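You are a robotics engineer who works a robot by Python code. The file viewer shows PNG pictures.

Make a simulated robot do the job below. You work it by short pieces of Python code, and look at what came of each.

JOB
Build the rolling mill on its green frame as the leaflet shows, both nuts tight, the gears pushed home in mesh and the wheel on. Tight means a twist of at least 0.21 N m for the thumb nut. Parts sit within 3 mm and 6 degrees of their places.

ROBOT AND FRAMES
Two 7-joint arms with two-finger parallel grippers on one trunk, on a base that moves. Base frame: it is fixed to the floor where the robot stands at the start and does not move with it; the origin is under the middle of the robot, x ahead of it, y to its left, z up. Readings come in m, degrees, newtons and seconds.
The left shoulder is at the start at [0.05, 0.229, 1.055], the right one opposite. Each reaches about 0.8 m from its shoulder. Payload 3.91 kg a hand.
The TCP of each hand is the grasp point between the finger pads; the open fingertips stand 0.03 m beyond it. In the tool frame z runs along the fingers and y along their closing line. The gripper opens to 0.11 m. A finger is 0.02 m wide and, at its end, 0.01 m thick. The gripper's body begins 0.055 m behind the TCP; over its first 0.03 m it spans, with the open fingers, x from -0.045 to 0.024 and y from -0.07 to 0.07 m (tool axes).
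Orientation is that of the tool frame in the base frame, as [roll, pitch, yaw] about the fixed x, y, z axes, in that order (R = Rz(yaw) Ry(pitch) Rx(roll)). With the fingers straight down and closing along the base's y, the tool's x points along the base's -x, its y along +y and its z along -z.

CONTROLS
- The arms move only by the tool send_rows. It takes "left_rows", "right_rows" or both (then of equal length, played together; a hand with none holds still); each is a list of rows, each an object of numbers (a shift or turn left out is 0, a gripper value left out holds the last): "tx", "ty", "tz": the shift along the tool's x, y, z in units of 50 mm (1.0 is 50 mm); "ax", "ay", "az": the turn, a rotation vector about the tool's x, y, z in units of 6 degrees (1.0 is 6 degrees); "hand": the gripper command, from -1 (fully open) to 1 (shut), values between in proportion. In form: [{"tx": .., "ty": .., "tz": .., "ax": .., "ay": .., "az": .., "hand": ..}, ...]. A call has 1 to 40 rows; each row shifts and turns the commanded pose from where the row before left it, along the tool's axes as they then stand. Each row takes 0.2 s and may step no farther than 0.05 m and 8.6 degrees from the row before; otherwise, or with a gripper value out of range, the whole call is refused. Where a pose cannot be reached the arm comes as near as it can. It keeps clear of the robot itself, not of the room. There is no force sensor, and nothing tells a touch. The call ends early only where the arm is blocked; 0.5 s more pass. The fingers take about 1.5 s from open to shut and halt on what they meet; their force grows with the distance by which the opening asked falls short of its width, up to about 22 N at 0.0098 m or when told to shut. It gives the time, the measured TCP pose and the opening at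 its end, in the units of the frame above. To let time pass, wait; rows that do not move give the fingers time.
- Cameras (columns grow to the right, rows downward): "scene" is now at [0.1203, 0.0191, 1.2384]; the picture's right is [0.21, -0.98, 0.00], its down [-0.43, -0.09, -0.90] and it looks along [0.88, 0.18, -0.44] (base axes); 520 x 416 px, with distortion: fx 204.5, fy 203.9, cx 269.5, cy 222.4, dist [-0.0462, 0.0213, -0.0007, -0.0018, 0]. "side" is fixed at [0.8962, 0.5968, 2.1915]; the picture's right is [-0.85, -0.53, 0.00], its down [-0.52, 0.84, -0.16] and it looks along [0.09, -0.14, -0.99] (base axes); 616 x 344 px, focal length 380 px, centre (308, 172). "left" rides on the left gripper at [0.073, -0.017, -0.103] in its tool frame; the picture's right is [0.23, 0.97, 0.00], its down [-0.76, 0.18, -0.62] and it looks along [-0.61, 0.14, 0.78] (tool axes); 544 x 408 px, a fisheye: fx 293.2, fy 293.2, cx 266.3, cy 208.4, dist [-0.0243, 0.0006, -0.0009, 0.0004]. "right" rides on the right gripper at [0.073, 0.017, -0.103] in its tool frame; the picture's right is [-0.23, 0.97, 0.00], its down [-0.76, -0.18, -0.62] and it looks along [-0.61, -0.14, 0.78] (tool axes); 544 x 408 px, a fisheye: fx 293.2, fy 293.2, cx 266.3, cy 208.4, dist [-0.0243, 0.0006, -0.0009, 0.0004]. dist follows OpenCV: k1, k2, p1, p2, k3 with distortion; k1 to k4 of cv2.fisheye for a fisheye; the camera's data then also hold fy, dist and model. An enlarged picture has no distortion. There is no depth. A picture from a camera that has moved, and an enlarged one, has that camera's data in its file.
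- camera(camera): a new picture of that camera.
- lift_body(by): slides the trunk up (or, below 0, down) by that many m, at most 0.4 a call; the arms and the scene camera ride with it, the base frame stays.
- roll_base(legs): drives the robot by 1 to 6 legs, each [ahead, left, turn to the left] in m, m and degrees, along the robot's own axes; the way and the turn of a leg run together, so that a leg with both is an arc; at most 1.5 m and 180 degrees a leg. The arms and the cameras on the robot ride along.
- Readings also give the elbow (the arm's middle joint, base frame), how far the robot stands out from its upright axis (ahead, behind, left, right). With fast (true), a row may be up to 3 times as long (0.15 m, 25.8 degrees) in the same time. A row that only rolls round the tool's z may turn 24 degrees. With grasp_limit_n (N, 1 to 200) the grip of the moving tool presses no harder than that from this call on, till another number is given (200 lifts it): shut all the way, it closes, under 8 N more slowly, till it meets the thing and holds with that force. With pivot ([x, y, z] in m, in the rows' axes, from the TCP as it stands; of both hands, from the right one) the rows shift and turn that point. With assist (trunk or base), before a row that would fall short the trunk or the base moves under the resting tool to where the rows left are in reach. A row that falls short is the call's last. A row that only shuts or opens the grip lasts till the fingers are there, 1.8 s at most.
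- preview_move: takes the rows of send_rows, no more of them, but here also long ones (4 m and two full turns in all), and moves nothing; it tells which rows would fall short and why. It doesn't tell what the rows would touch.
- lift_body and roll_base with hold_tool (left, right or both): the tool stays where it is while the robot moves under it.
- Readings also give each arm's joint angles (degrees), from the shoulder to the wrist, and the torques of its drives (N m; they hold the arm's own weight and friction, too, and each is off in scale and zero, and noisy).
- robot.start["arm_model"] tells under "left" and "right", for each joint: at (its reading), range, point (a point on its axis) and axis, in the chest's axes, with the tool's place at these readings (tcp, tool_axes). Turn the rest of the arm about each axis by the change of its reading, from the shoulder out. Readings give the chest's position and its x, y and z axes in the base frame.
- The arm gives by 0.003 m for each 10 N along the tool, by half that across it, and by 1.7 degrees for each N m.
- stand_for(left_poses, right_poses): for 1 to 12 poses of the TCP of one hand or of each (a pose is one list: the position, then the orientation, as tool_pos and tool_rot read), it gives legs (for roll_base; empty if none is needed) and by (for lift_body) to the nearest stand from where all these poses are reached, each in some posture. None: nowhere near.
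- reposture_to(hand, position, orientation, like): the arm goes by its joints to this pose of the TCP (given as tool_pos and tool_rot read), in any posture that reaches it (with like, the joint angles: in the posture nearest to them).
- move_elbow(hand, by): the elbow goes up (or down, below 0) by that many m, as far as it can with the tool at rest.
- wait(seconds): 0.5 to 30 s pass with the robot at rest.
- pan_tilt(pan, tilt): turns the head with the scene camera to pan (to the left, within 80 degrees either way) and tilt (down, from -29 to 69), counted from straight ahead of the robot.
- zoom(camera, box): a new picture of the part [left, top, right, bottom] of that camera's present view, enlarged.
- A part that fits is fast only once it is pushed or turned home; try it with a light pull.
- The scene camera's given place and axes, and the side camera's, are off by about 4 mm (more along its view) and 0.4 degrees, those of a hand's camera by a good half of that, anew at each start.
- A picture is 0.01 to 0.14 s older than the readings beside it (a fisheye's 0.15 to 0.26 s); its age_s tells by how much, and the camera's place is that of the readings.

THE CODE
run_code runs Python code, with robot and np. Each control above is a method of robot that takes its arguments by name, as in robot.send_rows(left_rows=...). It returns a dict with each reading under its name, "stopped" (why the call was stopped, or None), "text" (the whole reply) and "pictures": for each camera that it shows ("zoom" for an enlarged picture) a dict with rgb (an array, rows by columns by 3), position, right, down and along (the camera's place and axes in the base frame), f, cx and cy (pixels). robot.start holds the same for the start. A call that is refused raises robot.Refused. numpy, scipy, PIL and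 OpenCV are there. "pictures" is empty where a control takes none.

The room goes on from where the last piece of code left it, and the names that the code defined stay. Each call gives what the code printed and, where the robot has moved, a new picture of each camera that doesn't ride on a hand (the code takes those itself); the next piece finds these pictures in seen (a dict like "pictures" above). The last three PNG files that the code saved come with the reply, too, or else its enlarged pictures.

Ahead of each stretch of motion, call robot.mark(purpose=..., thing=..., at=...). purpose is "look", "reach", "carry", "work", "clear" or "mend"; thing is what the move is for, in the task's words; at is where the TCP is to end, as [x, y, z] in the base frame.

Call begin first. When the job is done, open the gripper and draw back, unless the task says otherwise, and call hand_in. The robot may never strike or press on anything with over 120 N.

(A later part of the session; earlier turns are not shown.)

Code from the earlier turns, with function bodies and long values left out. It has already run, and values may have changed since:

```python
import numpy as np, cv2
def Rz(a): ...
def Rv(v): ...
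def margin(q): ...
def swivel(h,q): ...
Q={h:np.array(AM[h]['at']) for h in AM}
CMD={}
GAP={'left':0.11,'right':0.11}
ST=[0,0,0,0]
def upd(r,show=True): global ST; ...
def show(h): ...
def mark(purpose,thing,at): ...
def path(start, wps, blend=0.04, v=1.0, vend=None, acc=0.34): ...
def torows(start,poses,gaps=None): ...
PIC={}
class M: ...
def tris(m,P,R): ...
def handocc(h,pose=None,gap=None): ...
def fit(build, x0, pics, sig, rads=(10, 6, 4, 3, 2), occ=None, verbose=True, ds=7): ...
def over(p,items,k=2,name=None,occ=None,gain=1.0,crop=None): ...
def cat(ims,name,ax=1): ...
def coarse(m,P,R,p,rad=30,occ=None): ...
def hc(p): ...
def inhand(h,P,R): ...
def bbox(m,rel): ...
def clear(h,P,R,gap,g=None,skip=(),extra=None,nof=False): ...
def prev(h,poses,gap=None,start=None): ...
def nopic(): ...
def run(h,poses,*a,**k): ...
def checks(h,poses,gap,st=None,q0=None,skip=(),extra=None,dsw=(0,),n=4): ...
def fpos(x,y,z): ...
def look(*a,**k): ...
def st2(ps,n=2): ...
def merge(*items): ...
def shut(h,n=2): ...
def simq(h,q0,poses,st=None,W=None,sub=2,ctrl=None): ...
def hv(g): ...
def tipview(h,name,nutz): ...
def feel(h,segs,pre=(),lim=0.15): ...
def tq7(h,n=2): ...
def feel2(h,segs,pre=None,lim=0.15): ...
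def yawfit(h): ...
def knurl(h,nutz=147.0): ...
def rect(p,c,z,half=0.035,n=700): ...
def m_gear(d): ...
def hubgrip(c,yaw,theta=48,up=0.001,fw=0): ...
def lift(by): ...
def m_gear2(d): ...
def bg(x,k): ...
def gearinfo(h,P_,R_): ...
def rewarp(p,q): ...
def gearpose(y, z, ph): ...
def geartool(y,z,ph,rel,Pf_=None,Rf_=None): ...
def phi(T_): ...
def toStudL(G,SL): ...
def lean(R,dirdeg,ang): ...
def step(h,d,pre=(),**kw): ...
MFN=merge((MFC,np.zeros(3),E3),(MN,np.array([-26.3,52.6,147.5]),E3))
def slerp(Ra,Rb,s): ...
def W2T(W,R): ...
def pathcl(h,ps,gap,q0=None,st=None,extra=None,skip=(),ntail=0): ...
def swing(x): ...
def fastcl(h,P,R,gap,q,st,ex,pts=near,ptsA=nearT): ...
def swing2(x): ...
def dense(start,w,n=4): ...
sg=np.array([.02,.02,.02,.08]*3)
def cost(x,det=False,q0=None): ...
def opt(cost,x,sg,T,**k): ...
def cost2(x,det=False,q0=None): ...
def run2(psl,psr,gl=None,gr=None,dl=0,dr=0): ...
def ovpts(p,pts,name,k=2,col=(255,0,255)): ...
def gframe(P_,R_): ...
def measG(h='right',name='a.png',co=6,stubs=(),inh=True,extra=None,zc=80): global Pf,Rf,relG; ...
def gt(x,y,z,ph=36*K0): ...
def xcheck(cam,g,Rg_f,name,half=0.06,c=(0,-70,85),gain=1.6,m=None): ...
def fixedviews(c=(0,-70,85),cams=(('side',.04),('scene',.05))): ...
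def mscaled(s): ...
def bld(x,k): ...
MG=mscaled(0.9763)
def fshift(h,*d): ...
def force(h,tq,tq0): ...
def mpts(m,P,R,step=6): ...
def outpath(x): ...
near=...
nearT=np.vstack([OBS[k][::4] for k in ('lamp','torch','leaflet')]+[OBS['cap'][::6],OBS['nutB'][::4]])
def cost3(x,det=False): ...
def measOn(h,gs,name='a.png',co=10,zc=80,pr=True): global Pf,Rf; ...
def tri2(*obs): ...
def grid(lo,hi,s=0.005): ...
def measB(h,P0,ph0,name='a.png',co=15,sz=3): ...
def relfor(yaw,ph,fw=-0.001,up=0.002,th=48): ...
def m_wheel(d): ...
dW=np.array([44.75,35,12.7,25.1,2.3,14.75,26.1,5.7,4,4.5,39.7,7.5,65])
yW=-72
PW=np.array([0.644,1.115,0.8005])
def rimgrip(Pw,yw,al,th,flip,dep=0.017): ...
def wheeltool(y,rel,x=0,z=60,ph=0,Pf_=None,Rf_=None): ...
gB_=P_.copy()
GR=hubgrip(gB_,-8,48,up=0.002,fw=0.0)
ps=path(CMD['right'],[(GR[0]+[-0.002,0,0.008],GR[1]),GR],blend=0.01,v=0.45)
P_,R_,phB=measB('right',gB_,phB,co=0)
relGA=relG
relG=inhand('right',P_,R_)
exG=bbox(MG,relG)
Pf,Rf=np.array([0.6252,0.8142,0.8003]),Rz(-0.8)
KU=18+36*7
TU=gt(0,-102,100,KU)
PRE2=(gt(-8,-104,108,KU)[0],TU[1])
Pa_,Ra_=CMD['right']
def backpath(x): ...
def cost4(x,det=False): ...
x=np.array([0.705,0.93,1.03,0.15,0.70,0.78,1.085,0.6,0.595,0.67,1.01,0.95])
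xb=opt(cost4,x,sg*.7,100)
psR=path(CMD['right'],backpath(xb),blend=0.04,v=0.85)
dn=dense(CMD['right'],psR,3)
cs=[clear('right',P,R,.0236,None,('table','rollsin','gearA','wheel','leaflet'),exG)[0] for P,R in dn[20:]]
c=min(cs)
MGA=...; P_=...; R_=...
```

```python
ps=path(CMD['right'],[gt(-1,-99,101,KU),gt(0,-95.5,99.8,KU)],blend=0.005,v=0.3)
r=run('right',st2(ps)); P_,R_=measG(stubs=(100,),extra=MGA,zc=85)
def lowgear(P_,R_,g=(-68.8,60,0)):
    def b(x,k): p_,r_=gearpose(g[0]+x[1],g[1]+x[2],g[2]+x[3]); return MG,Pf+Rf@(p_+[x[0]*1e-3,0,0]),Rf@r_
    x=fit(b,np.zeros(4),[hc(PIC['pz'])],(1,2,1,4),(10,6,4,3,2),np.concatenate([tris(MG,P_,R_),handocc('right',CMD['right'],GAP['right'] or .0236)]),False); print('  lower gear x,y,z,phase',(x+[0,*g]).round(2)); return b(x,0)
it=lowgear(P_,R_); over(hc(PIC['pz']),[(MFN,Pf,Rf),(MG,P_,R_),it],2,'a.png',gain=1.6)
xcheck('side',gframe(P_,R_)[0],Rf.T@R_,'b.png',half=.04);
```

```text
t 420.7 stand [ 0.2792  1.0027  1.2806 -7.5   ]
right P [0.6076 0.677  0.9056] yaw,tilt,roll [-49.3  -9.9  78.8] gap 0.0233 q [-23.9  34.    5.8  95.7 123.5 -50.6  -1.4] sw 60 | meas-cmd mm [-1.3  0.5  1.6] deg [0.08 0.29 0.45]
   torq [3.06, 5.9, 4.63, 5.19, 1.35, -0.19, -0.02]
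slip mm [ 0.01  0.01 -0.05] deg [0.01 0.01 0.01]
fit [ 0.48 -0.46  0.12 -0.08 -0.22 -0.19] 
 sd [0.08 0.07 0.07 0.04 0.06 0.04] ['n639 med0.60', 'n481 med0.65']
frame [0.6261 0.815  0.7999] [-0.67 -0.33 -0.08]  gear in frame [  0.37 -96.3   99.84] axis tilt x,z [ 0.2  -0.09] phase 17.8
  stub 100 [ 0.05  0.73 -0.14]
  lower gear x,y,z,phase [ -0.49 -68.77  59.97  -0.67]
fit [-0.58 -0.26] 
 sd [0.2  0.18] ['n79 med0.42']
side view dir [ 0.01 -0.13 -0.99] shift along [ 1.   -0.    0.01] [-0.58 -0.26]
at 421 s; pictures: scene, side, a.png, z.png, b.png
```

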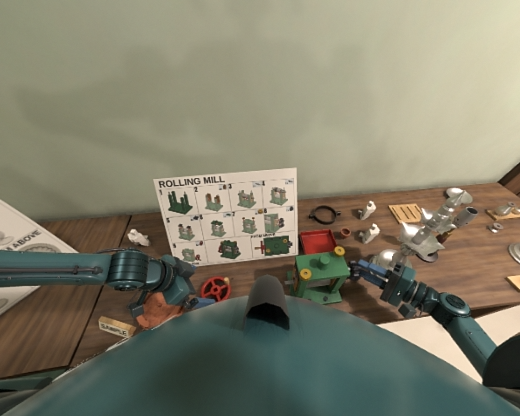

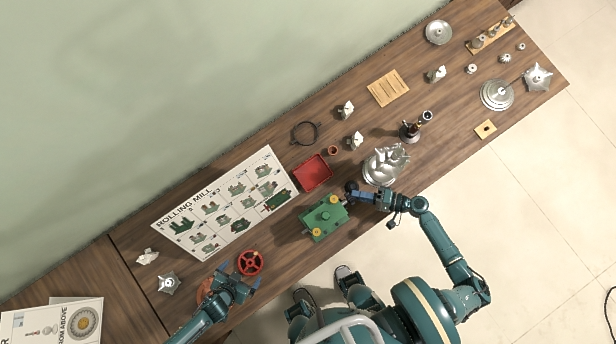

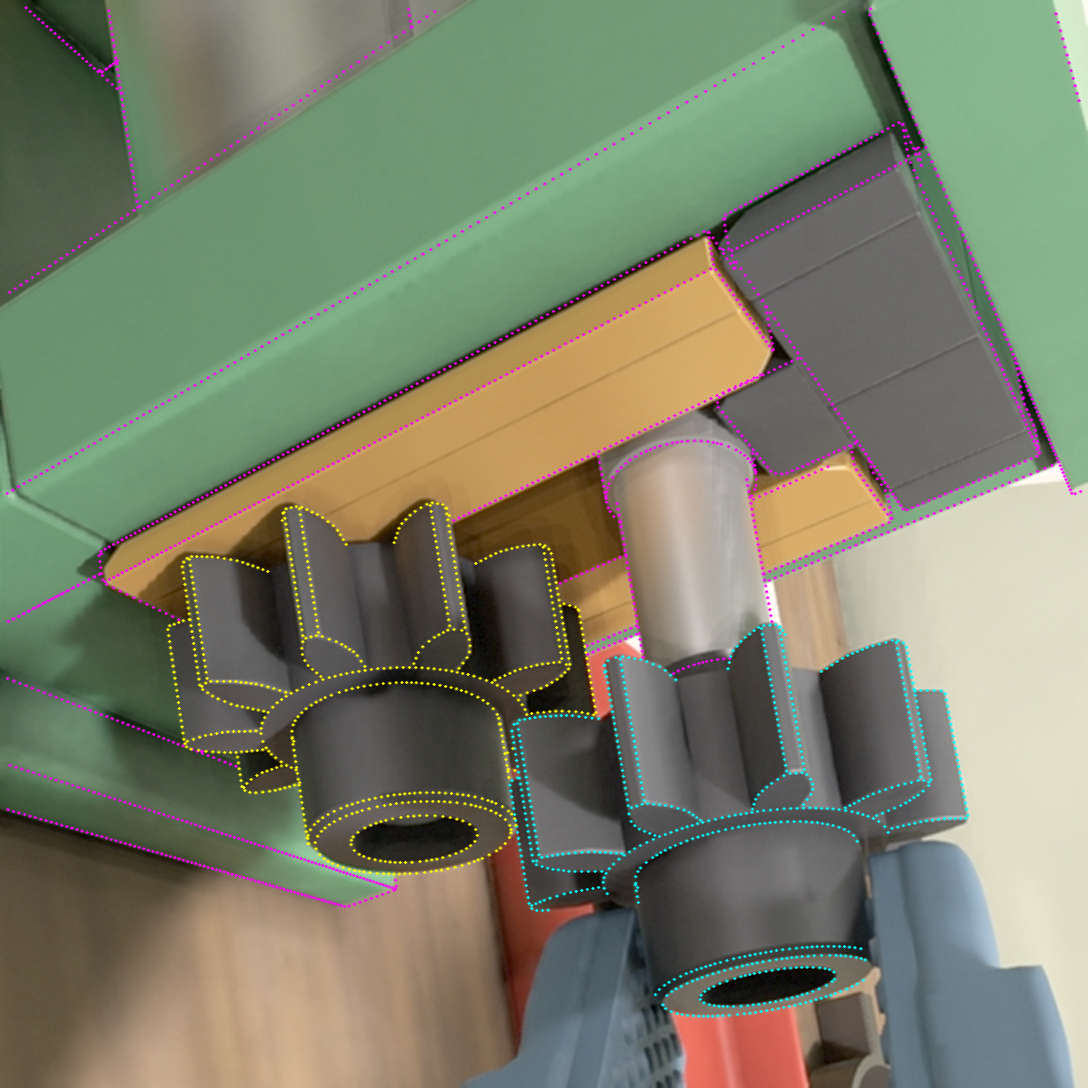

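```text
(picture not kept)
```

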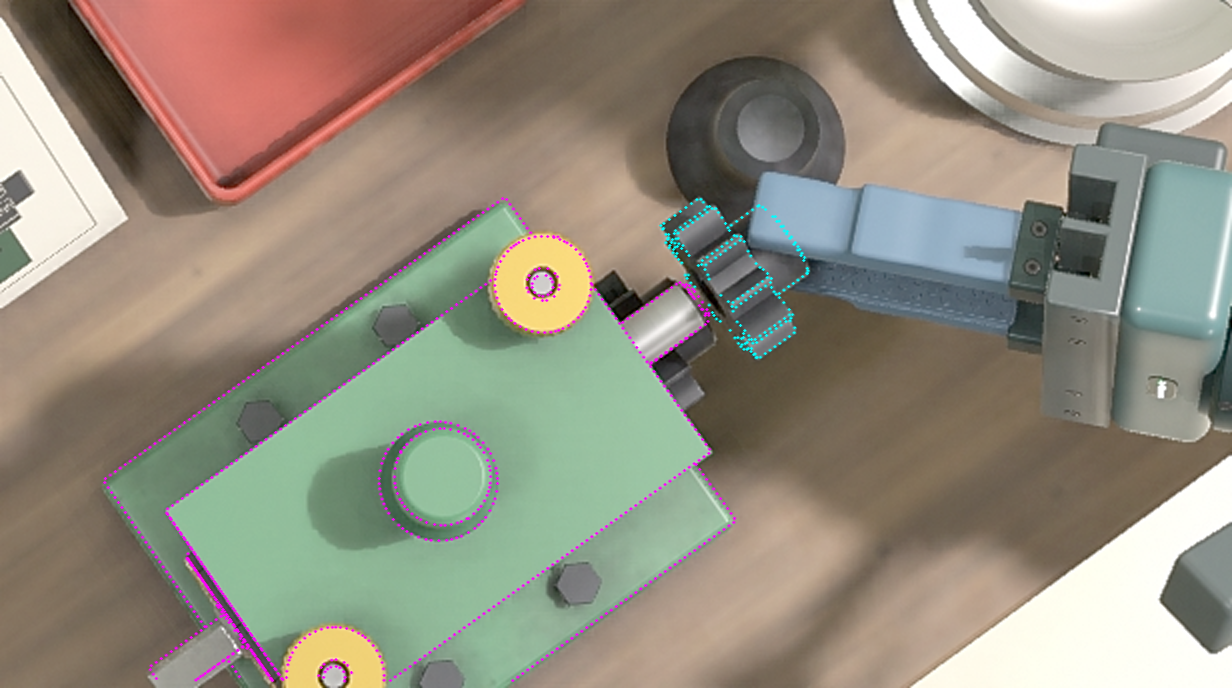

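```python
KU2=KU+0.6; mark('work','gear',gt(0,-68.5,99.9,KU2)[0])
ps=[gt(0.3,y_,99.8,KU2) for y_ in (-94.5,-92,-89.5,-87,-85,-84)]
r=run('right',st2(ps)); P_,R_=measG(stubs=(),extra=MGA,zc=85); it=lowgear(P_,R_); over(hc(PIC['pz']),[(MFN,Pf,Rf),(MG,P_,R_),it],2,'a.png',gain=1.6)
```

```text
t 422.4 stand [ 0.2806  1.0028  1.2818 -7.5   ]
right P [0.6088 0.6896 0.9052] yaw,tilt,roll [-49.2  -9.3  79.6] gap 0.0233 q [-24.2  33.1   4.6  96.9 123.7 -49.   -2.9] sw 59 | meas-cmd mm [0.  0.8 1.4] deg [0.23 0.11 0.61]
   torq [0.41, 5.44, 3.36, 4.21, 0.46, -0.25, -0.04]
slip mm [ 0.09  0.01 -0.04] deg [0.14 0.29 0.02]
fit [-0.6  -1.57  0.02 -0.29  0.28 -0.04] 
 sd [0.08 0.07 0.07 0.04 0.06 0.04] ['n640 med0.57', 'n399 med0.71']
frame [0.6255 0.8139 0.8   ] [-0.71 -0.06 -0.37]  gear in frame [  0.36 -83.44  99.28] axis tilt x,z [ 0.33 -0.43] phase -17.1
  lower gear x,y,z,phase [ -0.71 -68.73  59.94  -1.12]
at 422 s; pictures: scene, side, z.png, a.png
```

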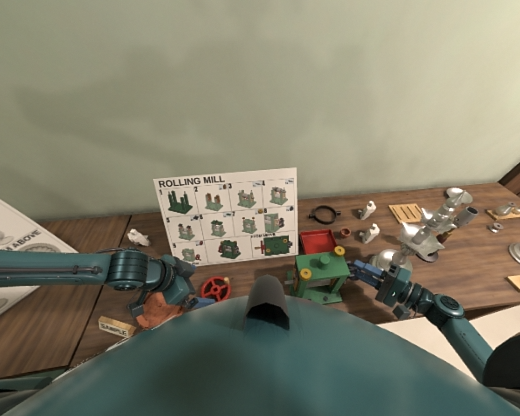

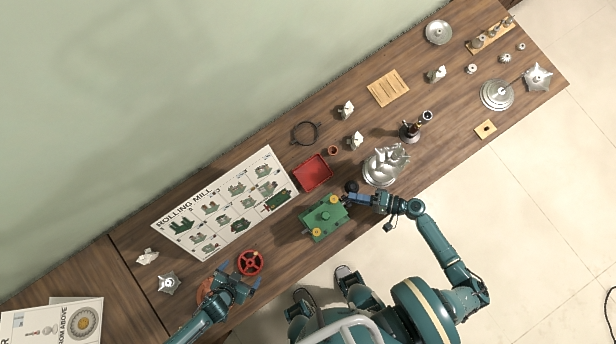

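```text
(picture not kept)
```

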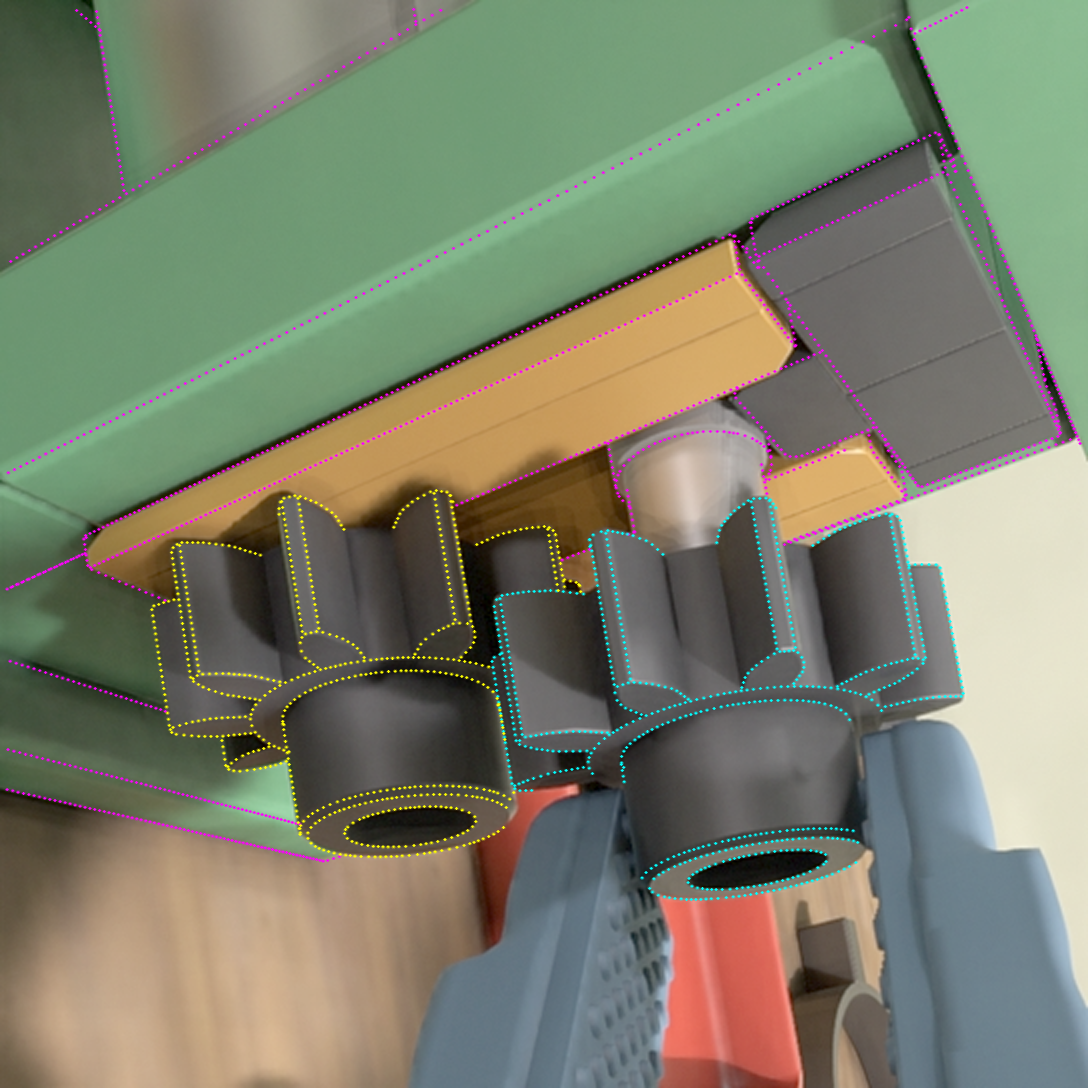

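```python
ps=[fshift('right',0,d,min(0.4,d*.1)) for d in (1.5,3.5,6,9,12,14.5)]
r=run('right',st2(ps)); P_,R_=measG(stubs=(),extra=MGA,zc=85); it=lowgear(P_,R_); over(hc(PIC['pz']),[(MFN,Pf,Rf),(MG,P_,R_),it],2,'a.png',gain=1.6)
TQ1=[1.5,5.6,3.9,4.6,0.9,-0.22,-0.03]; print(force('right',r['right_joint torques'],TQ1))
```

```text
t 424.1 stand [ 0.2804  1.0026  1.2817 -7.5   ]
right P [0.6079 0.7026 0.905 ] yaw,tilt,roll [-49.2  -9.2  79.4] gap 0.0233 q [-24.5  32.5   3.3  98.8 122.1 -47.   -2.1] sw 58 | meas-cmd mm [-1.1 -0.7  0.9] deg [0.03 0.19 0.65]
   torq [2.45, 5.25, 3.75, 5.03, 0.96, -0.13, 0.02]
slip mm [ 0.19  0.05 -0.36] deg [ 0.04  0.41 -0.11]
fit [-0.06 -0.93 -0.52  0.2  -0.02 -0.01] 
 sd [0.11 0.09 0.07 0.04 0.07 0.05] ['n574 med0.57', 'n296 med0.50']
frame [0.6258 0.8152 0.8006] [-0.72 -0.08 -0.17]  gear in frame [ -0.22 -69.95  99.44] axis tilt x,z [ 0.75 -0.27] phase -17.2
  lower gear x,y,z,phase [ -0.71 -68.63  59.64  -1.21]
(array([ 2.7446,  1.3229, -0.0716]), array([ 0.02, -0.02,  0.02, -0.02, -0.03, -0.06,  0.05]))
at 424 s; pictures: scene, side, z.png, a.png
```

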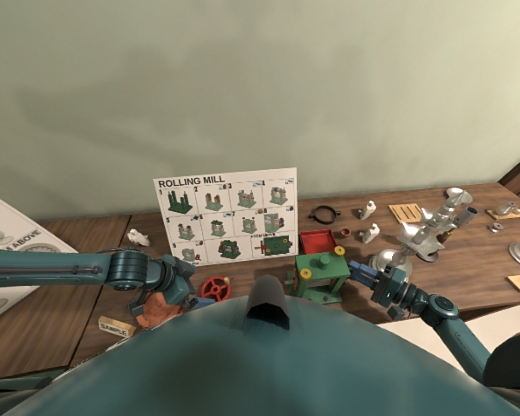

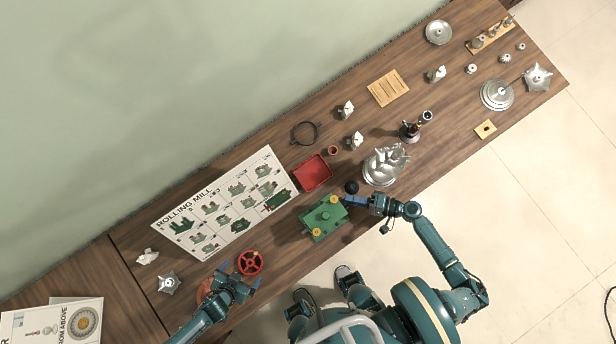

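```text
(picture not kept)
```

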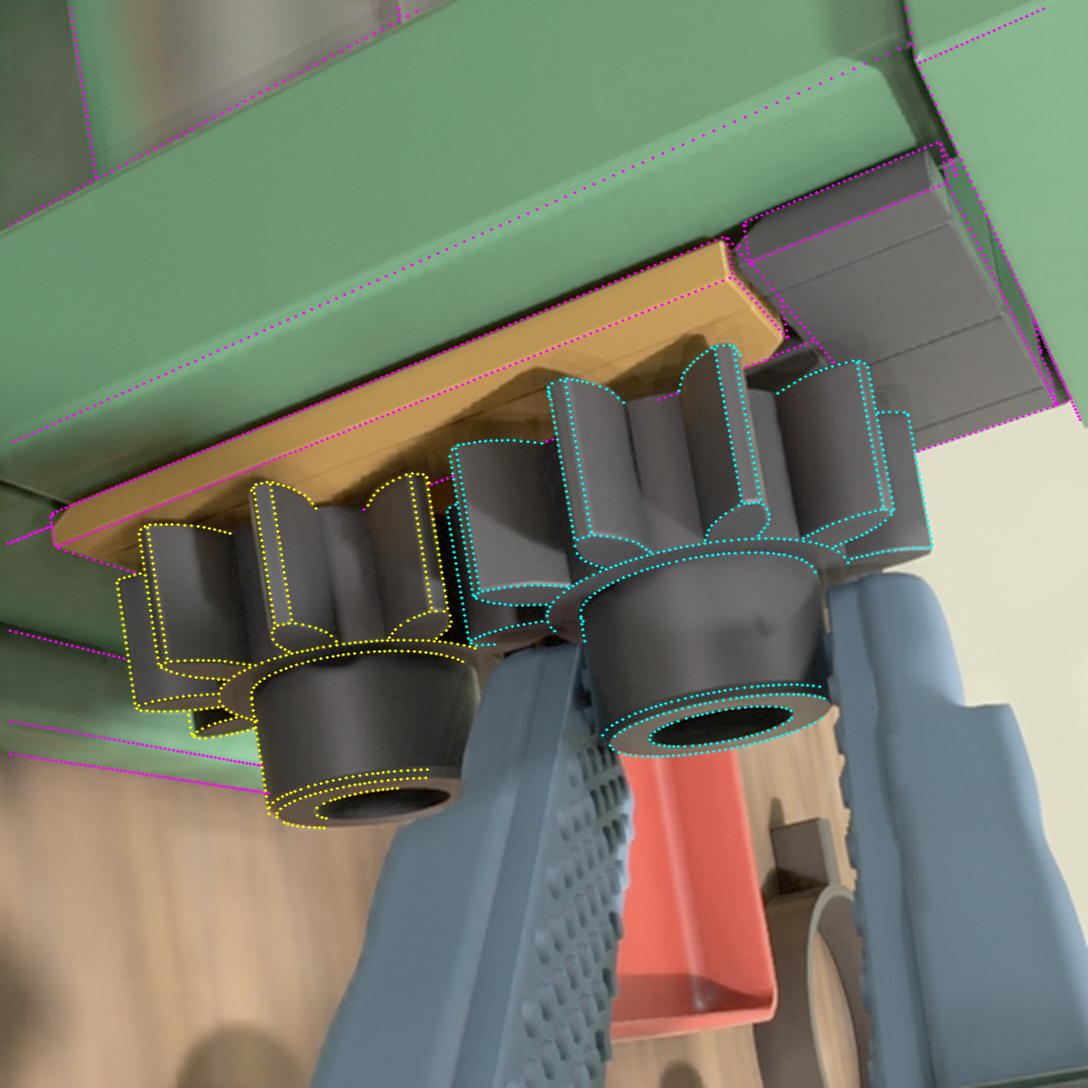

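```python
ps=[fshift('right',0,d,0) for d in (2,4,6,8,10,11.5)]
r=run('right',st2(ps,3)); Pf=Pf+np.array([0,0.009,0]); P_,R_=measG(stubs=(),extra=MGA,zc=85,co=10); it=lowgear(P_,R_); over(hc(PIC['pz']),[(MFN,Pf,Rf),(MG,P_,R_),it],2,'a.png',gain=1.6)
print(force('right',r['right_joint torques'],TQ1)); gearinfo('right',P_,R_)
```

```text
t 426.0 stand [ 0.2799  1.0007  1.2807 -7.5   ]
right P [0.6082 0.7055 0.9047] yaw,tilt,roll [-50.2  -9.1  79.6] gap 0.0233 q [-25.2  31.8   3.2  99.9 121.4 -45.5  -2. ] sw 58 | meas-cmd mm [-0.9 -9.3  0.6] deg [ 0.08 -0.02 -0.39]
   torq [-0.08, 1.83, -4.53, 8.27, 0.39, -2.28, 0.01]
slip mm [-0.53  0.01 -0.75] deg [ 0.21  0.59 -0.09]
fit [-1.9  -0.48  0.44  0.15  0.34  0.6 ] 
 sd [0.1  0.09 0.07 0.04 0.06 0.05] ['n579 med0.59', 'n338 med0.78']
frame [0.6236 0.8246 0.8005] [-0.12  0.26 -0.02]  gear in frame [  0.57 -68.5   99.78] axis tilt x,z [ 0.74 -0.31] phase -17.0
  lower gear x,y,z,phase [ -0.18 -69.11  59.95  -0.86]
(array([ 1.032 , 19.7918, -2.764 ]), array([-0.13,  0.36, -0.22,  0.29, -0.11,  0.57,  0.04]))
  finger corner in gear: height over teeth 1.35  along/across [0.45 0.05]
at 426 s; pictures: scene, side, z.png, a.png
```

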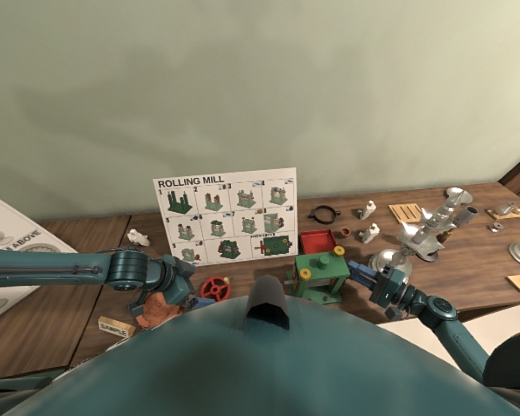

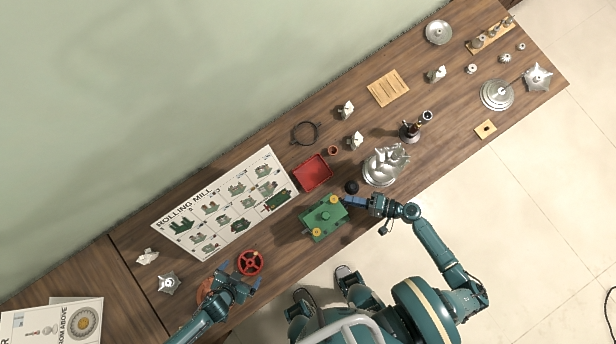

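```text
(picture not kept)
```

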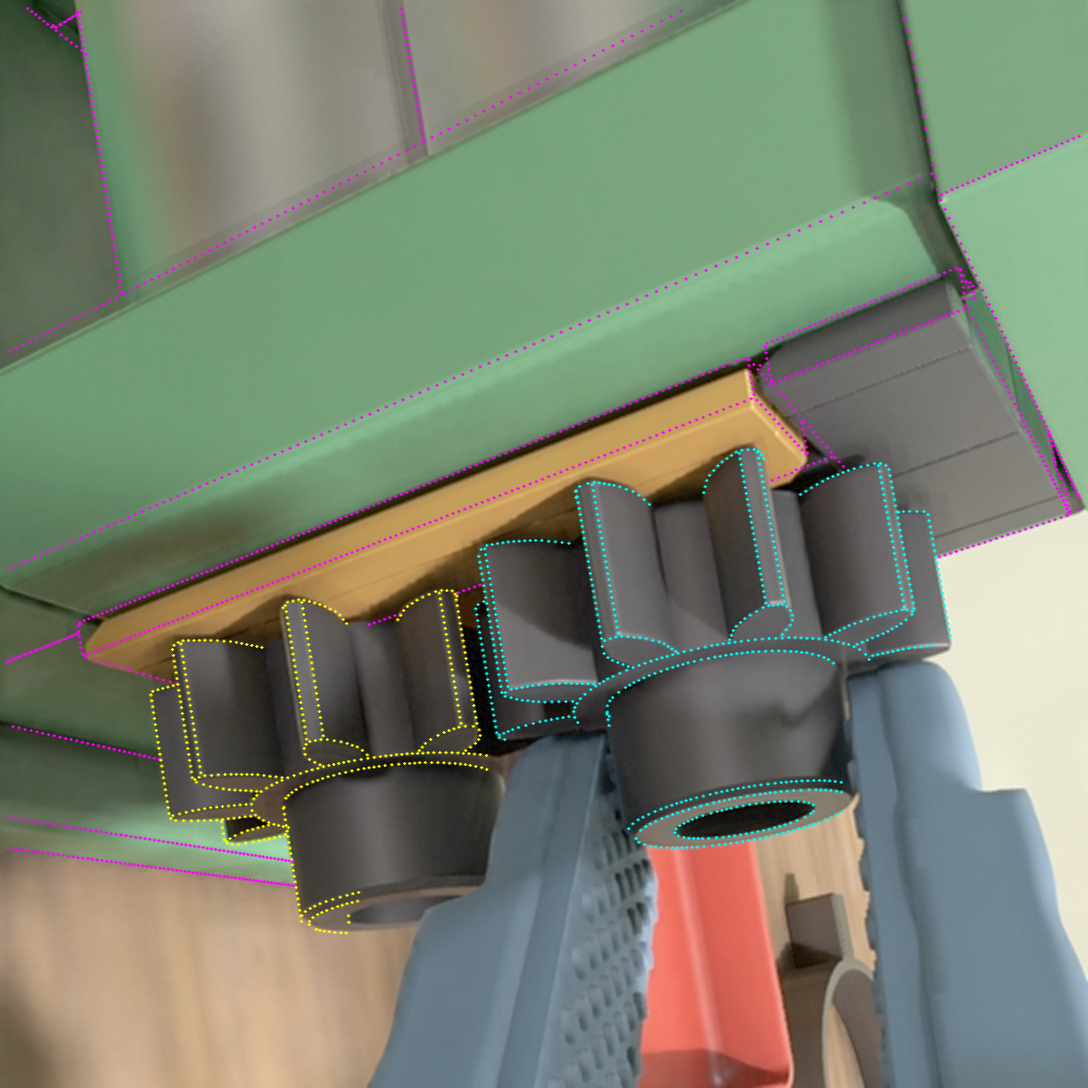

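```python
ps=[fshift('right',0,-d,0) for d in (4,7.5,10,12,14)]
r=run('right',st2(ps,3)); Pf=Pf+np.array([0,-0.013,0]); P_,R_=measG(stubs=(),extra=MGA,zc=85,co=10); it=lowgear(P_,R_); over(hc(PIC['pz']),[(MFN,Pf,Rf),(MG,P_,R_),it],2,'a.png',gain=1.6)
print(force('right',r['right_joint torques'],TQ1))
```

```text
t 427.7 stand [ 0.2811  1.0036  1.2806 -7.5   ]
right P [0.6083 0.7047 0.9047] yaw,tilt,roll [-49.   -9.3  79.6] gap 0.0233 q [-24.3  32.2   3.3  98.5 122.1 -47.6  -2.1] sw 58 | meas-cmd mm [-0.8  3.9  0.6] deg [0.23 0.11 0.81]
   torq [1.71, 7.5, 6.48, 2.77, 0.57, 0.69, 0.01]
slip mm [-0.22 -0.04  0.34] deg [-0.23 -1.16 -0.07]
fit [ 2.07  1.54 -0.73 -0.31 -0.18 -0.9 ] 
 sd [0.12 0.09 0.08 0.04 0.08 0.06] ['n556 med0.51', 'n299 med0.43']
frame [0.6259 0.8107 0.8001] [-1.01  0.07 -0.33]  gear in frame [ -0.01 -69.05  99.71] axis tilt x,z [ 0.47 -0.41] phase -17.2
  lower gear x,y,z,phase [ -0.7  -68.61  59.67  -0.98]
(array([-0.2029, -7.2891, -0.6467]), array([ 0.13,  0.36, -0.15,  0.03, -0.27, -0.12,  0.04]))
at 428 s; pictures: scene, side, z.png, a.png
```

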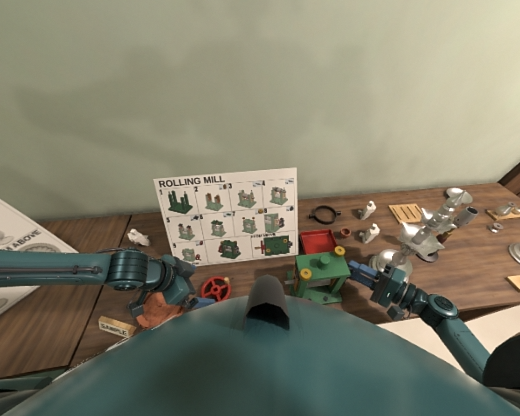

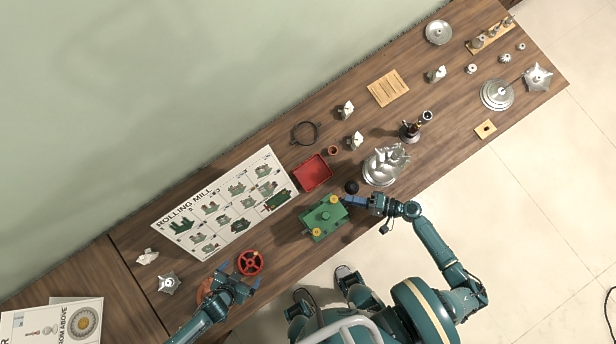

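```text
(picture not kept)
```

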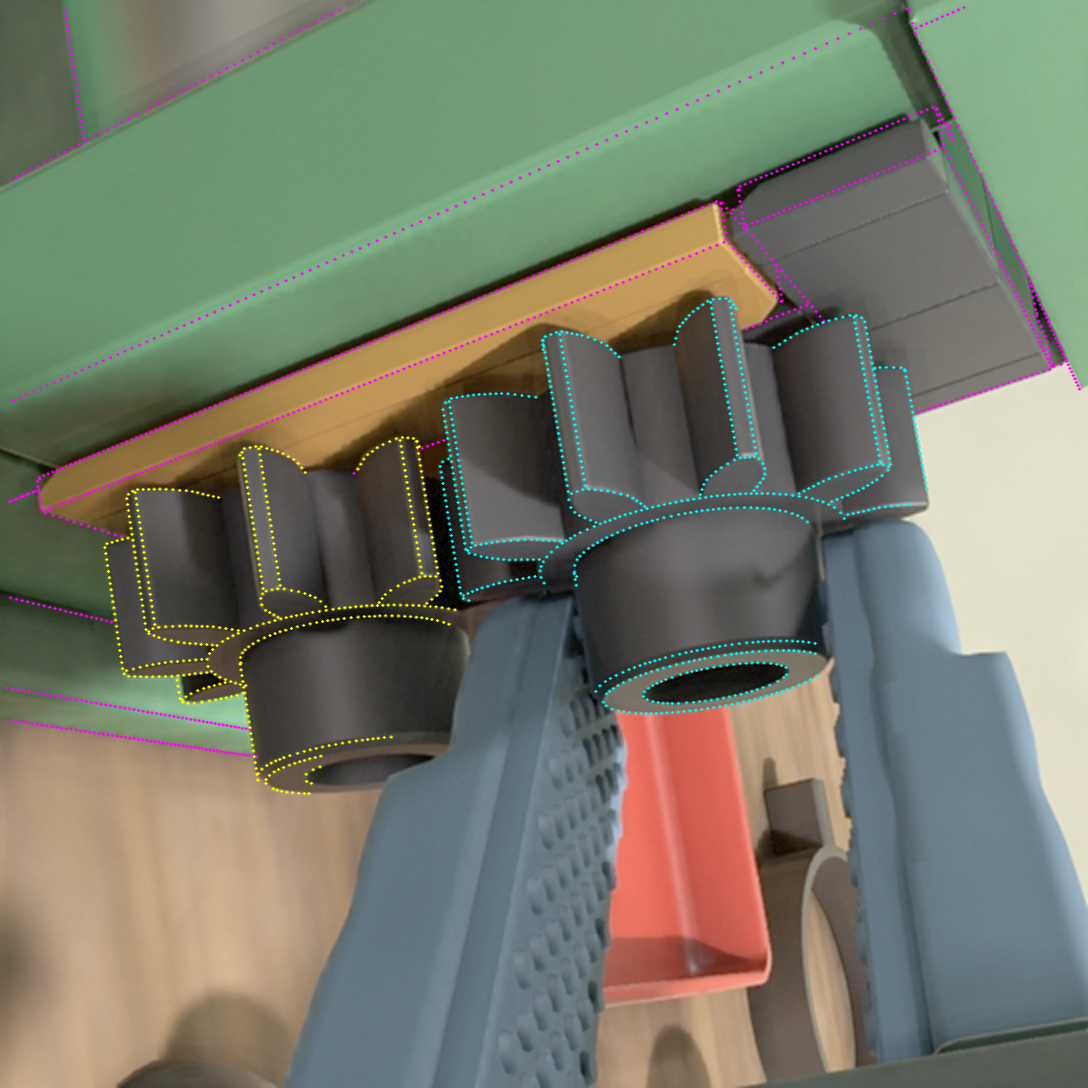

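```python
Pn,Rn=fshift('right',0,3.6,0); z_=Rn[:,2]
OUT=(Pn-0.045*z_+[-0.002,0,0.001],Rn); REST=(Pn-0.12*z_+[-0.02,0.022,0.01],Rn); print(REST[0])
pso=path((Pn,Rn),[OUT,REST],blend=0.02,v=0.6)
checks('right',pso,.029,skip=('rollsin',),n=6)
print(min(clear('right',P,R,.029,None,('rollsin','gearA'))[0] for P,R in dense((Pn,Rn),pso,3)[6:]))
```

```text
[0.5012 0.6477 0.9356]
  rows 7 sw [59 62 66 70 74 77 78 78] margin 20 err 0.0000 qend [-46  32  23 105 131 -59  -9]
   dsw 0 f-@0/gearA 3, f+@0/blockR 19, f-@0/bushes 20, f+@0/cap 23, f-@0/frame 27, f+@0/nutA 33
(np.float64(0.03640951592290231), 'f+', 'blockR')
at 428 s; pictures: none, as the robot has not moved
```

```python
mark('clear','gear',REST[0])
rows=torows(CMD['right'],[fshift('right',0,2,0),(Pn,Rn),(Pn,Rn)])+[{'hand':hv(0.029)},{'tx':0.0}]+torows((Pn,Rn),st2(pso))
rows[9]['hand']=hv(0.06)
r=robot.send_rows(right_rows=rows); upd(r,False); print(r['stopped']); CMD['right']=REST; GAP['right']=0.06; show('right')
Pf=np.array([0.6252,0.8142,0.8003]); o=measOn('right',[(-68.8,60,-1),(-69,100,19)],co=14)
p=look('right',fpos(0,-50,150),0.05); over(hc(p),[],2,'b.png',gain=1.2)
```

```text
None
right P [0.5011 0.6464 0.9363] yaw,tilt,roll [-49.6  -9.3  79.6] gap 0.0604 q [-46.3  32.5  22.6 105.2 131.9 -58.7  -8.7] sw 78 | meas-cmd mm [-0.1 -1.3  0.7] deg [0.23 0.11 0.21]
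   torq [-1.85, 4.98, 4.41, 3.92, 1.17, -0.36, 0.0]
fit [-2.28 -0.75  0.59  0.18 -0.13  0.32] 
 sd [0.12 0.09 0.07 0.04 0.07 0.05] ['n749 med0.53', 'n363 med0.81']
  gear x,y,z,phase [  0.52 -68.68  59.92  -0.32]
  gear x,y,z,phase [  1.03 -69.36  99.73  18.31]
at 431 s; pictures: scene, side, z.png, a.png, b.png
```

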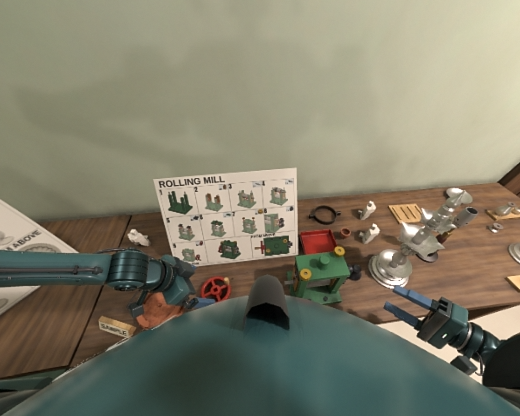

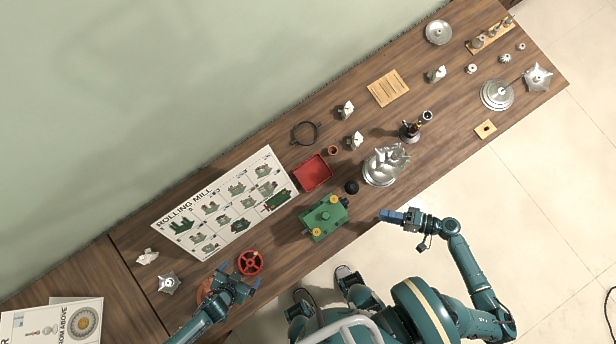

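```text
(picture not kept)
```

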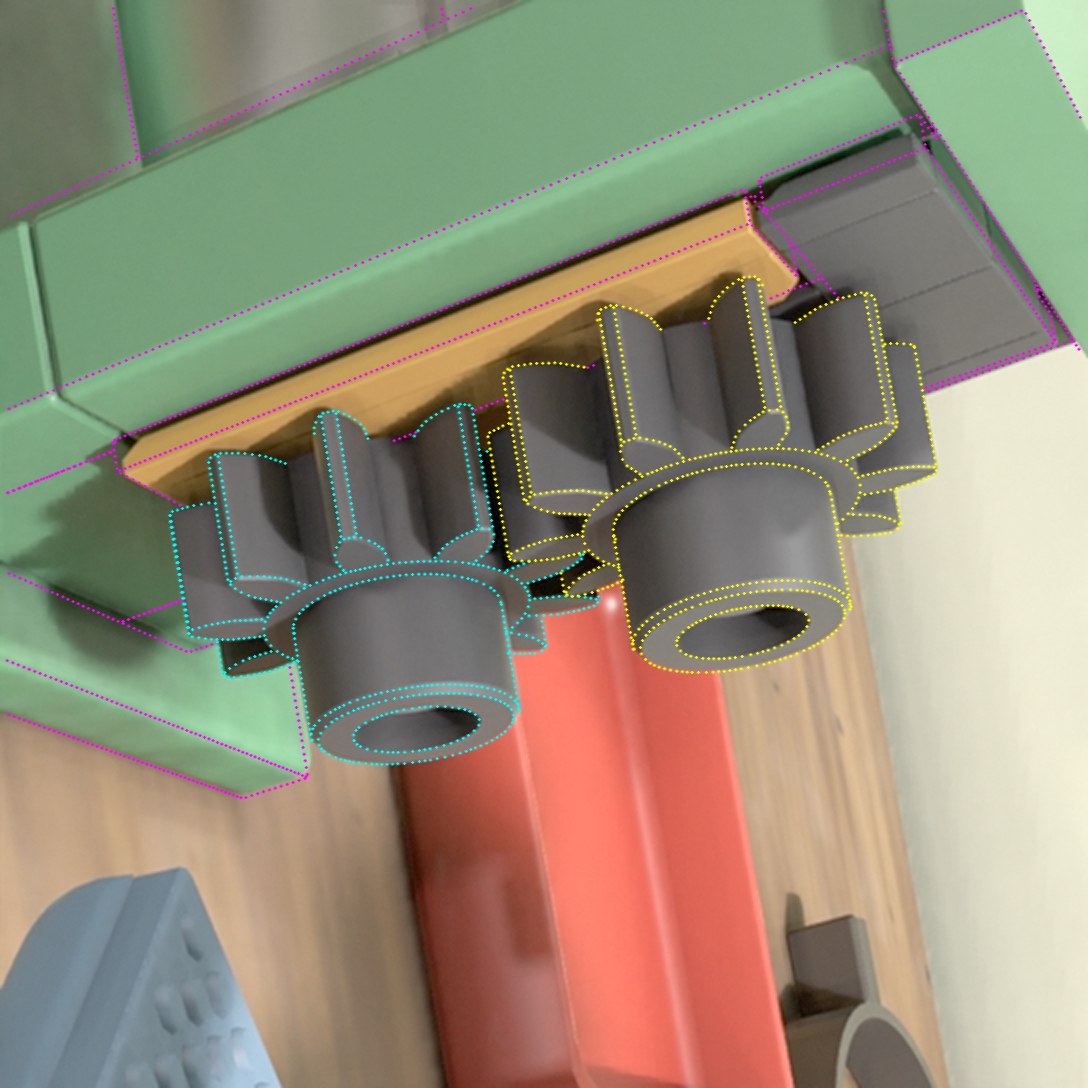

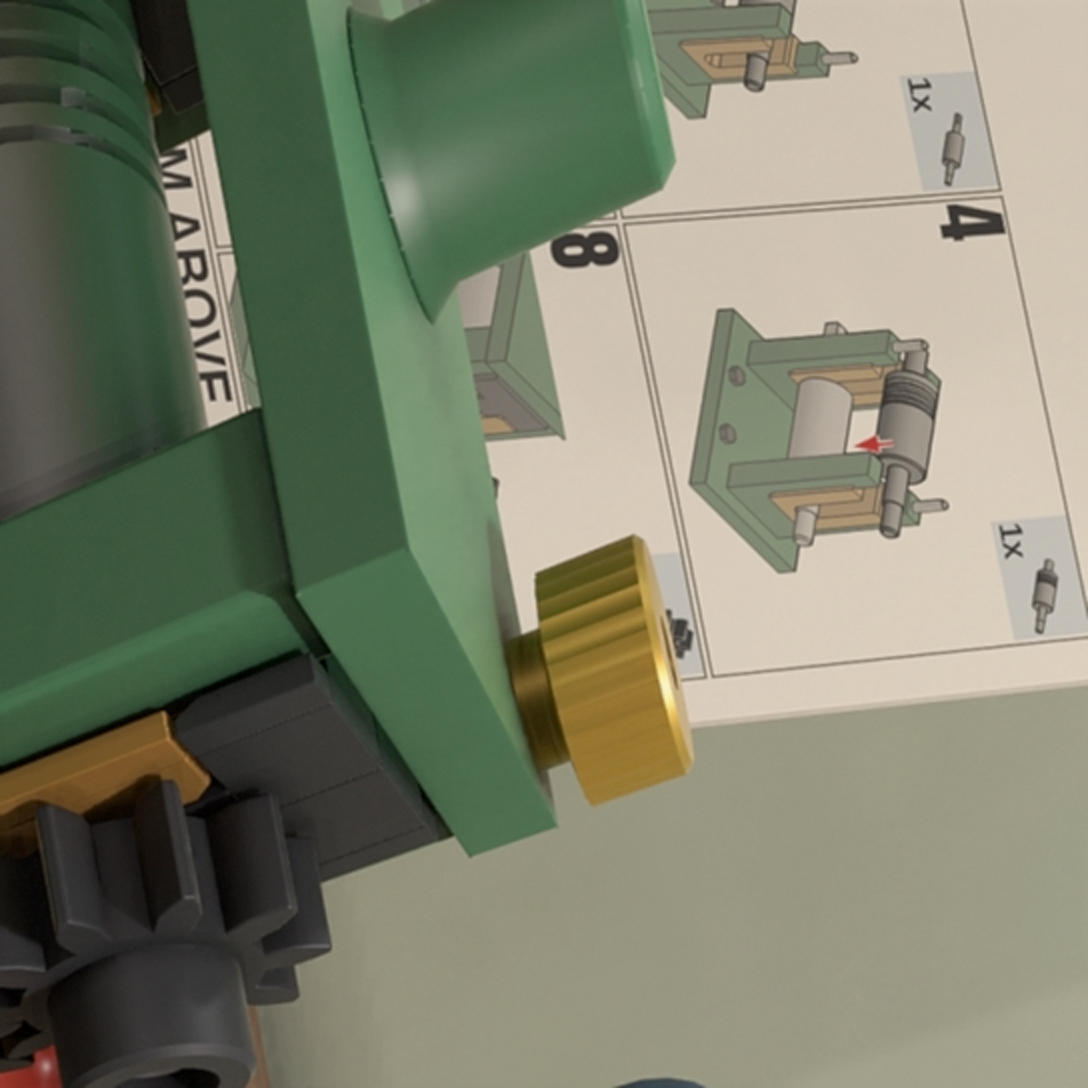

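```python
p=hc(look('left',PW+[0,0,0.025],0.062)); PIC['wh2']=p
MW=m_wheel(dW); P1=PW+coarse(MW,PW,Rz(yW),p,25,None)
oc=handocc('left',CMD['left'],0.11)
x=fit(lambda x,k:(MW,P1+x[:3]*1e-3,Rz(yW+x[3])),np.zeros(4),[p],(4,4,4,5),(10,6,4,3),oc); PW1=P1+x[:3]*1e-3; yW1=yW+x[3]; print(PW1,yW1)
over(p,[(MW,PW1,Rz(yW1))],2,'a.png',gain=1.6); over(p,[],2,'b.png',gain=1.6)
```

```text
fit [-0.49  1.16  1.83  1.33] 
 sd [0.07 0.1  0.14 0.26] ['n698 med0.98']
[0.642  1.1164 0.8003] -70.66811010790126
at 431 s; pictures: a.png, b.png
```

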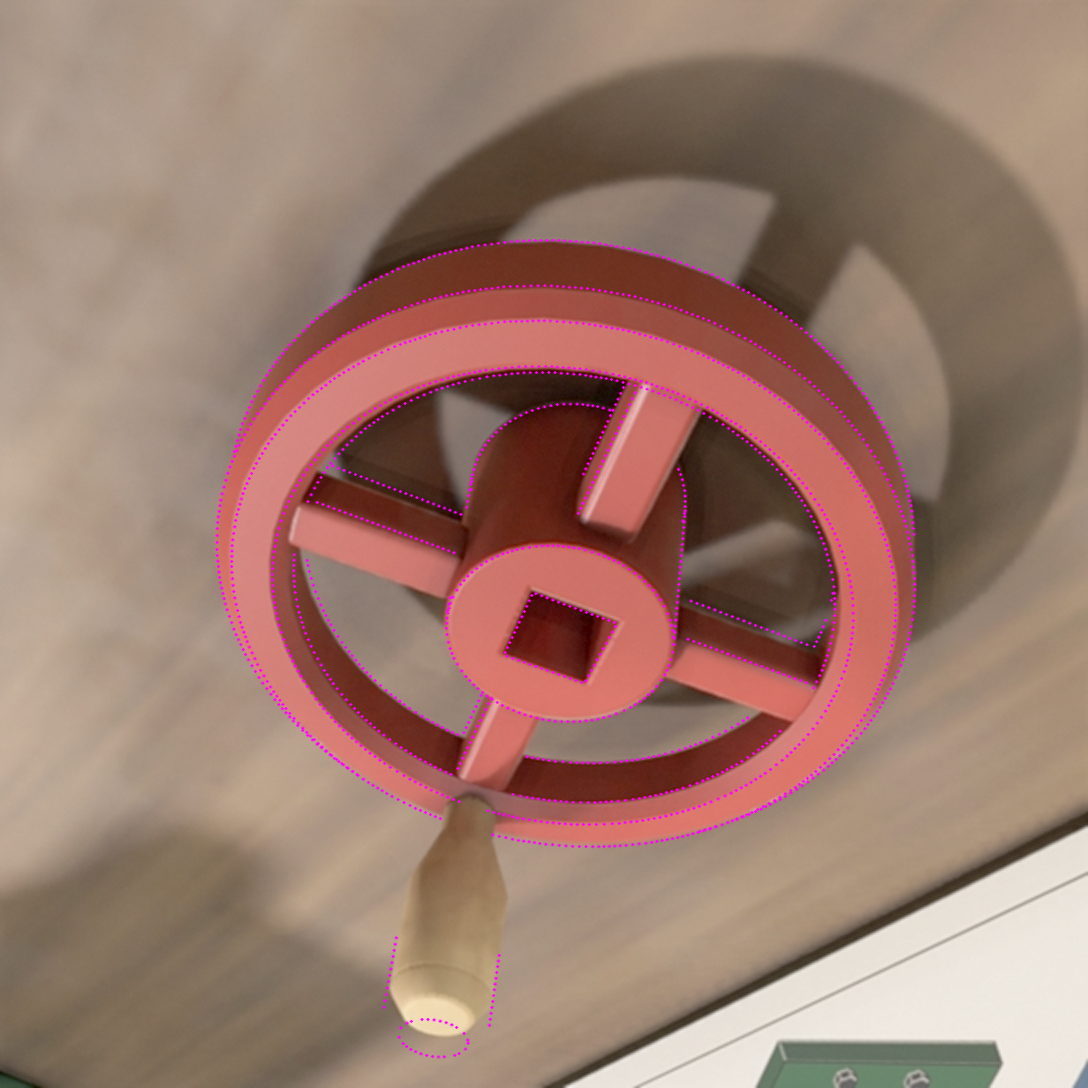

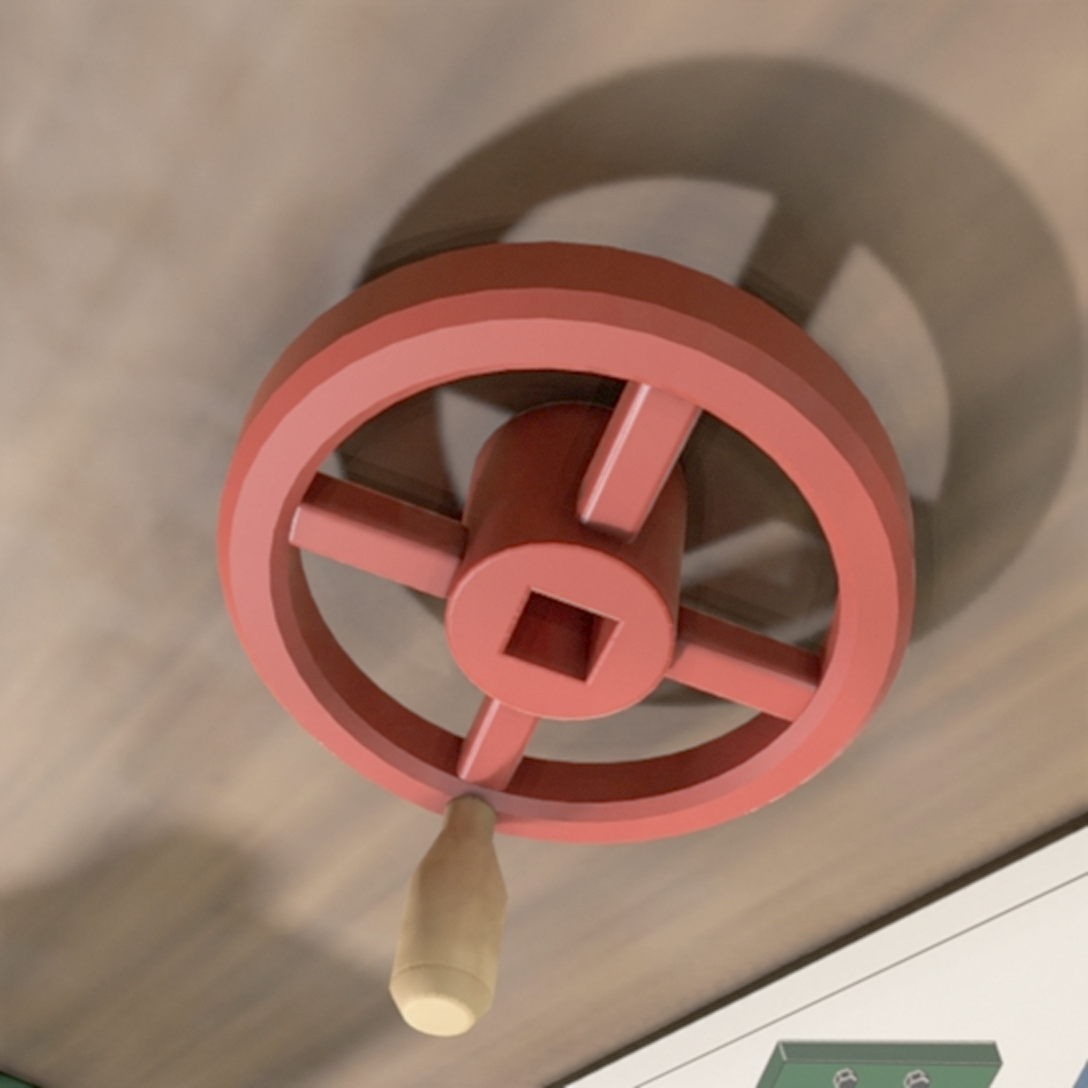

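```python
def m_wheel(d):
    Ro,Ri,z0,z1,ch,rh,Hh,sq,sw,sa,sb,rH,rk,zt=d; m=M()
    m.cyl((0,0),rh,0,Hh,ends=(1,1),n=32)
    for r_,z_ in ((Ro,z0+ch),(Ro,z1-ch),(Ro-ch,z1),(Ri+ch,z1),(Ri,z1-ch),(Ri,z0+ch),(Ro-ch,z0)): m.ring((0,0),r_,z_,n=64)
    prof=[(Ro-ch,z0),(Ro,z0+ch),(Ro,z1-ch),(Ro-ch,z1),(Ri+ch,z1),(Ri,z1-ch),(Ri,z0+ch),(Ri+ch,z0)]
    A=np.linspace(0,2*np.pi,33)
    for a,b in zip(A[:-1],A[1:]):
        for (r0,h0),(r1,h1) in zip(prof,prof[1:]+prof[:1]):
            r0=r0+(.2 if r0<Ri+ch+.01 else 0); r1=r1+(.2 if r1<Ri+ch+.01 else 0)
            v=[np.array((r*np.cos(t),r*np.sin(t),h)) for r,h,t in ((r0,h0,a),(r0,h0,b),(r1,h1,b),(r1,h1,a))]
            m.T+=[(v[0],v[1],v[2]),(v[0],v[2],v[3])]
    c=[(sq,sq,Hh+.02),(-sq,sq,Hh+.02),(-sq,-sq,Hh+.02),(sq,-sq,Hh+.02)]
    for a,b in zip(c,c[1:]+c[:1]): m.line(a,b)
    for bx in ((rh,Ri,-sw,sw),(-Ri,-rh,-sw,sw),(-sw,sw,rh,Ri),(-sw,sw,-Ri,-rh)): m.box(*bx,sa,sb,edges=False)
    for s1 in (1,-1):
        for s2 in (1,-1):
            for z_ in (sa,sb):
                m.line((s1*(rh+1),s2*(sw+.02),z_),(s1*(Ri-1),s2*(sw+.02),z_)); m.line((s2*(sw+.02),s1*(rh+1),z_),(s2*(sw+.02),s1*(Ri-1),z_))
    m.cyl((rH,0),rk,zt-18,zt-4,ends=(0,0)); m.ring((rH,0),rk-2.3,zt); m.cyl((rH,0),3.5,z1,zt-18,ends=(0,0),sil=False)
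    return m
dW=np.array([44.5,35,12.7,25.1,2.3,14.6,26.1,5.8,3.4,16.2,22.4,39.7,6.9,62.5])
ps_=look('side',PW1+[0,0,.02],0.05); pc_=look('scene',PW1+[0,0,.02],0.055); nopic()
pics=[PIC['wh2'],hc(PIC['wheel0']),ps_,pc_]
MW=m_wheel(dW); offs=[np.zeros(3)]+[coarse(MW,PW1,Rz(yW1),q,30,None) for q in pics[1:]]; print(offs)
_mw={}
def mw(d):
    k=tuple(np.round(d,5))
    if k not in _mw: _mw[k]=m_wheel(d)
    return _mw[k]
def bld(x,k):
    o=np.zeros(3) if k==0 else offs[k]+np.r_[x[20+2*(k-1):22+2*(k-1)],0]*1e-3
    return mw(dW+x[6:20]),PW1+o+x[:3]*1e-3,Rv(np.radians([x[4],x[5],0]))@Rz(yW1+x[3])
x=fit(bld,np.zeros(26),pics,[3,3,.7,3,.4,.4]+[1]*14+[3]*6,(5,3,2,2),None)
dW=dW+x[6:20]; MW=m_wheel(dW); print(dW); PW1=PW1+x[:3]*1e-3; yW1+=x[3]; print(PW1,yW1)
its=[bld(np.r_[np.zeros(20),x[20:]],k) for k in range(4)]
over(pics[0],[its[0]],2,'a.png',gain=1.6); cat([np.array(over(pics[k],[its[k]],1,gain=1.4)) for k in (1,2,3)],'b.png')
```

```text
[array([0., 0., 0.]), array([0.002 , 0.0015, 0.0021]), array([-0.0014, -0.0019,  0.    ]), array([0.0031, 0.0027, 0.0023])]
fit [-0.9   1.7   1.7   0.89  1.11 -0.2   0.   -0.   -0.    0.    0.   -0.   -0.    0.    0.    0.   -0.   -0.   -0.   -0.    0.95 -1.55  0.48 -1.41  0.48 -1.77] 
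 sd [0.09 0.12 0.13 0.1  0.1  0.1  1.   1.   1.   1.   1.   1.   1.   1.   1.   1.   1.   1.   1.   1.   0.07 0.13 0.13 0.16 0.1  0.15] ['n732 med0.81', 'n638 med0.59', 'n376 med0.94', 'n346 med0.58']
[44.5 35.  12.7 25.1  2.3 14.6 26.1  5.8  3.4 16.2 22.4 39.7  6.9 62.5]
[0.6411 1.1181 0.802 ] -69.77438463047162
at 431 s; pictures: z.png, a.png, b.png
```

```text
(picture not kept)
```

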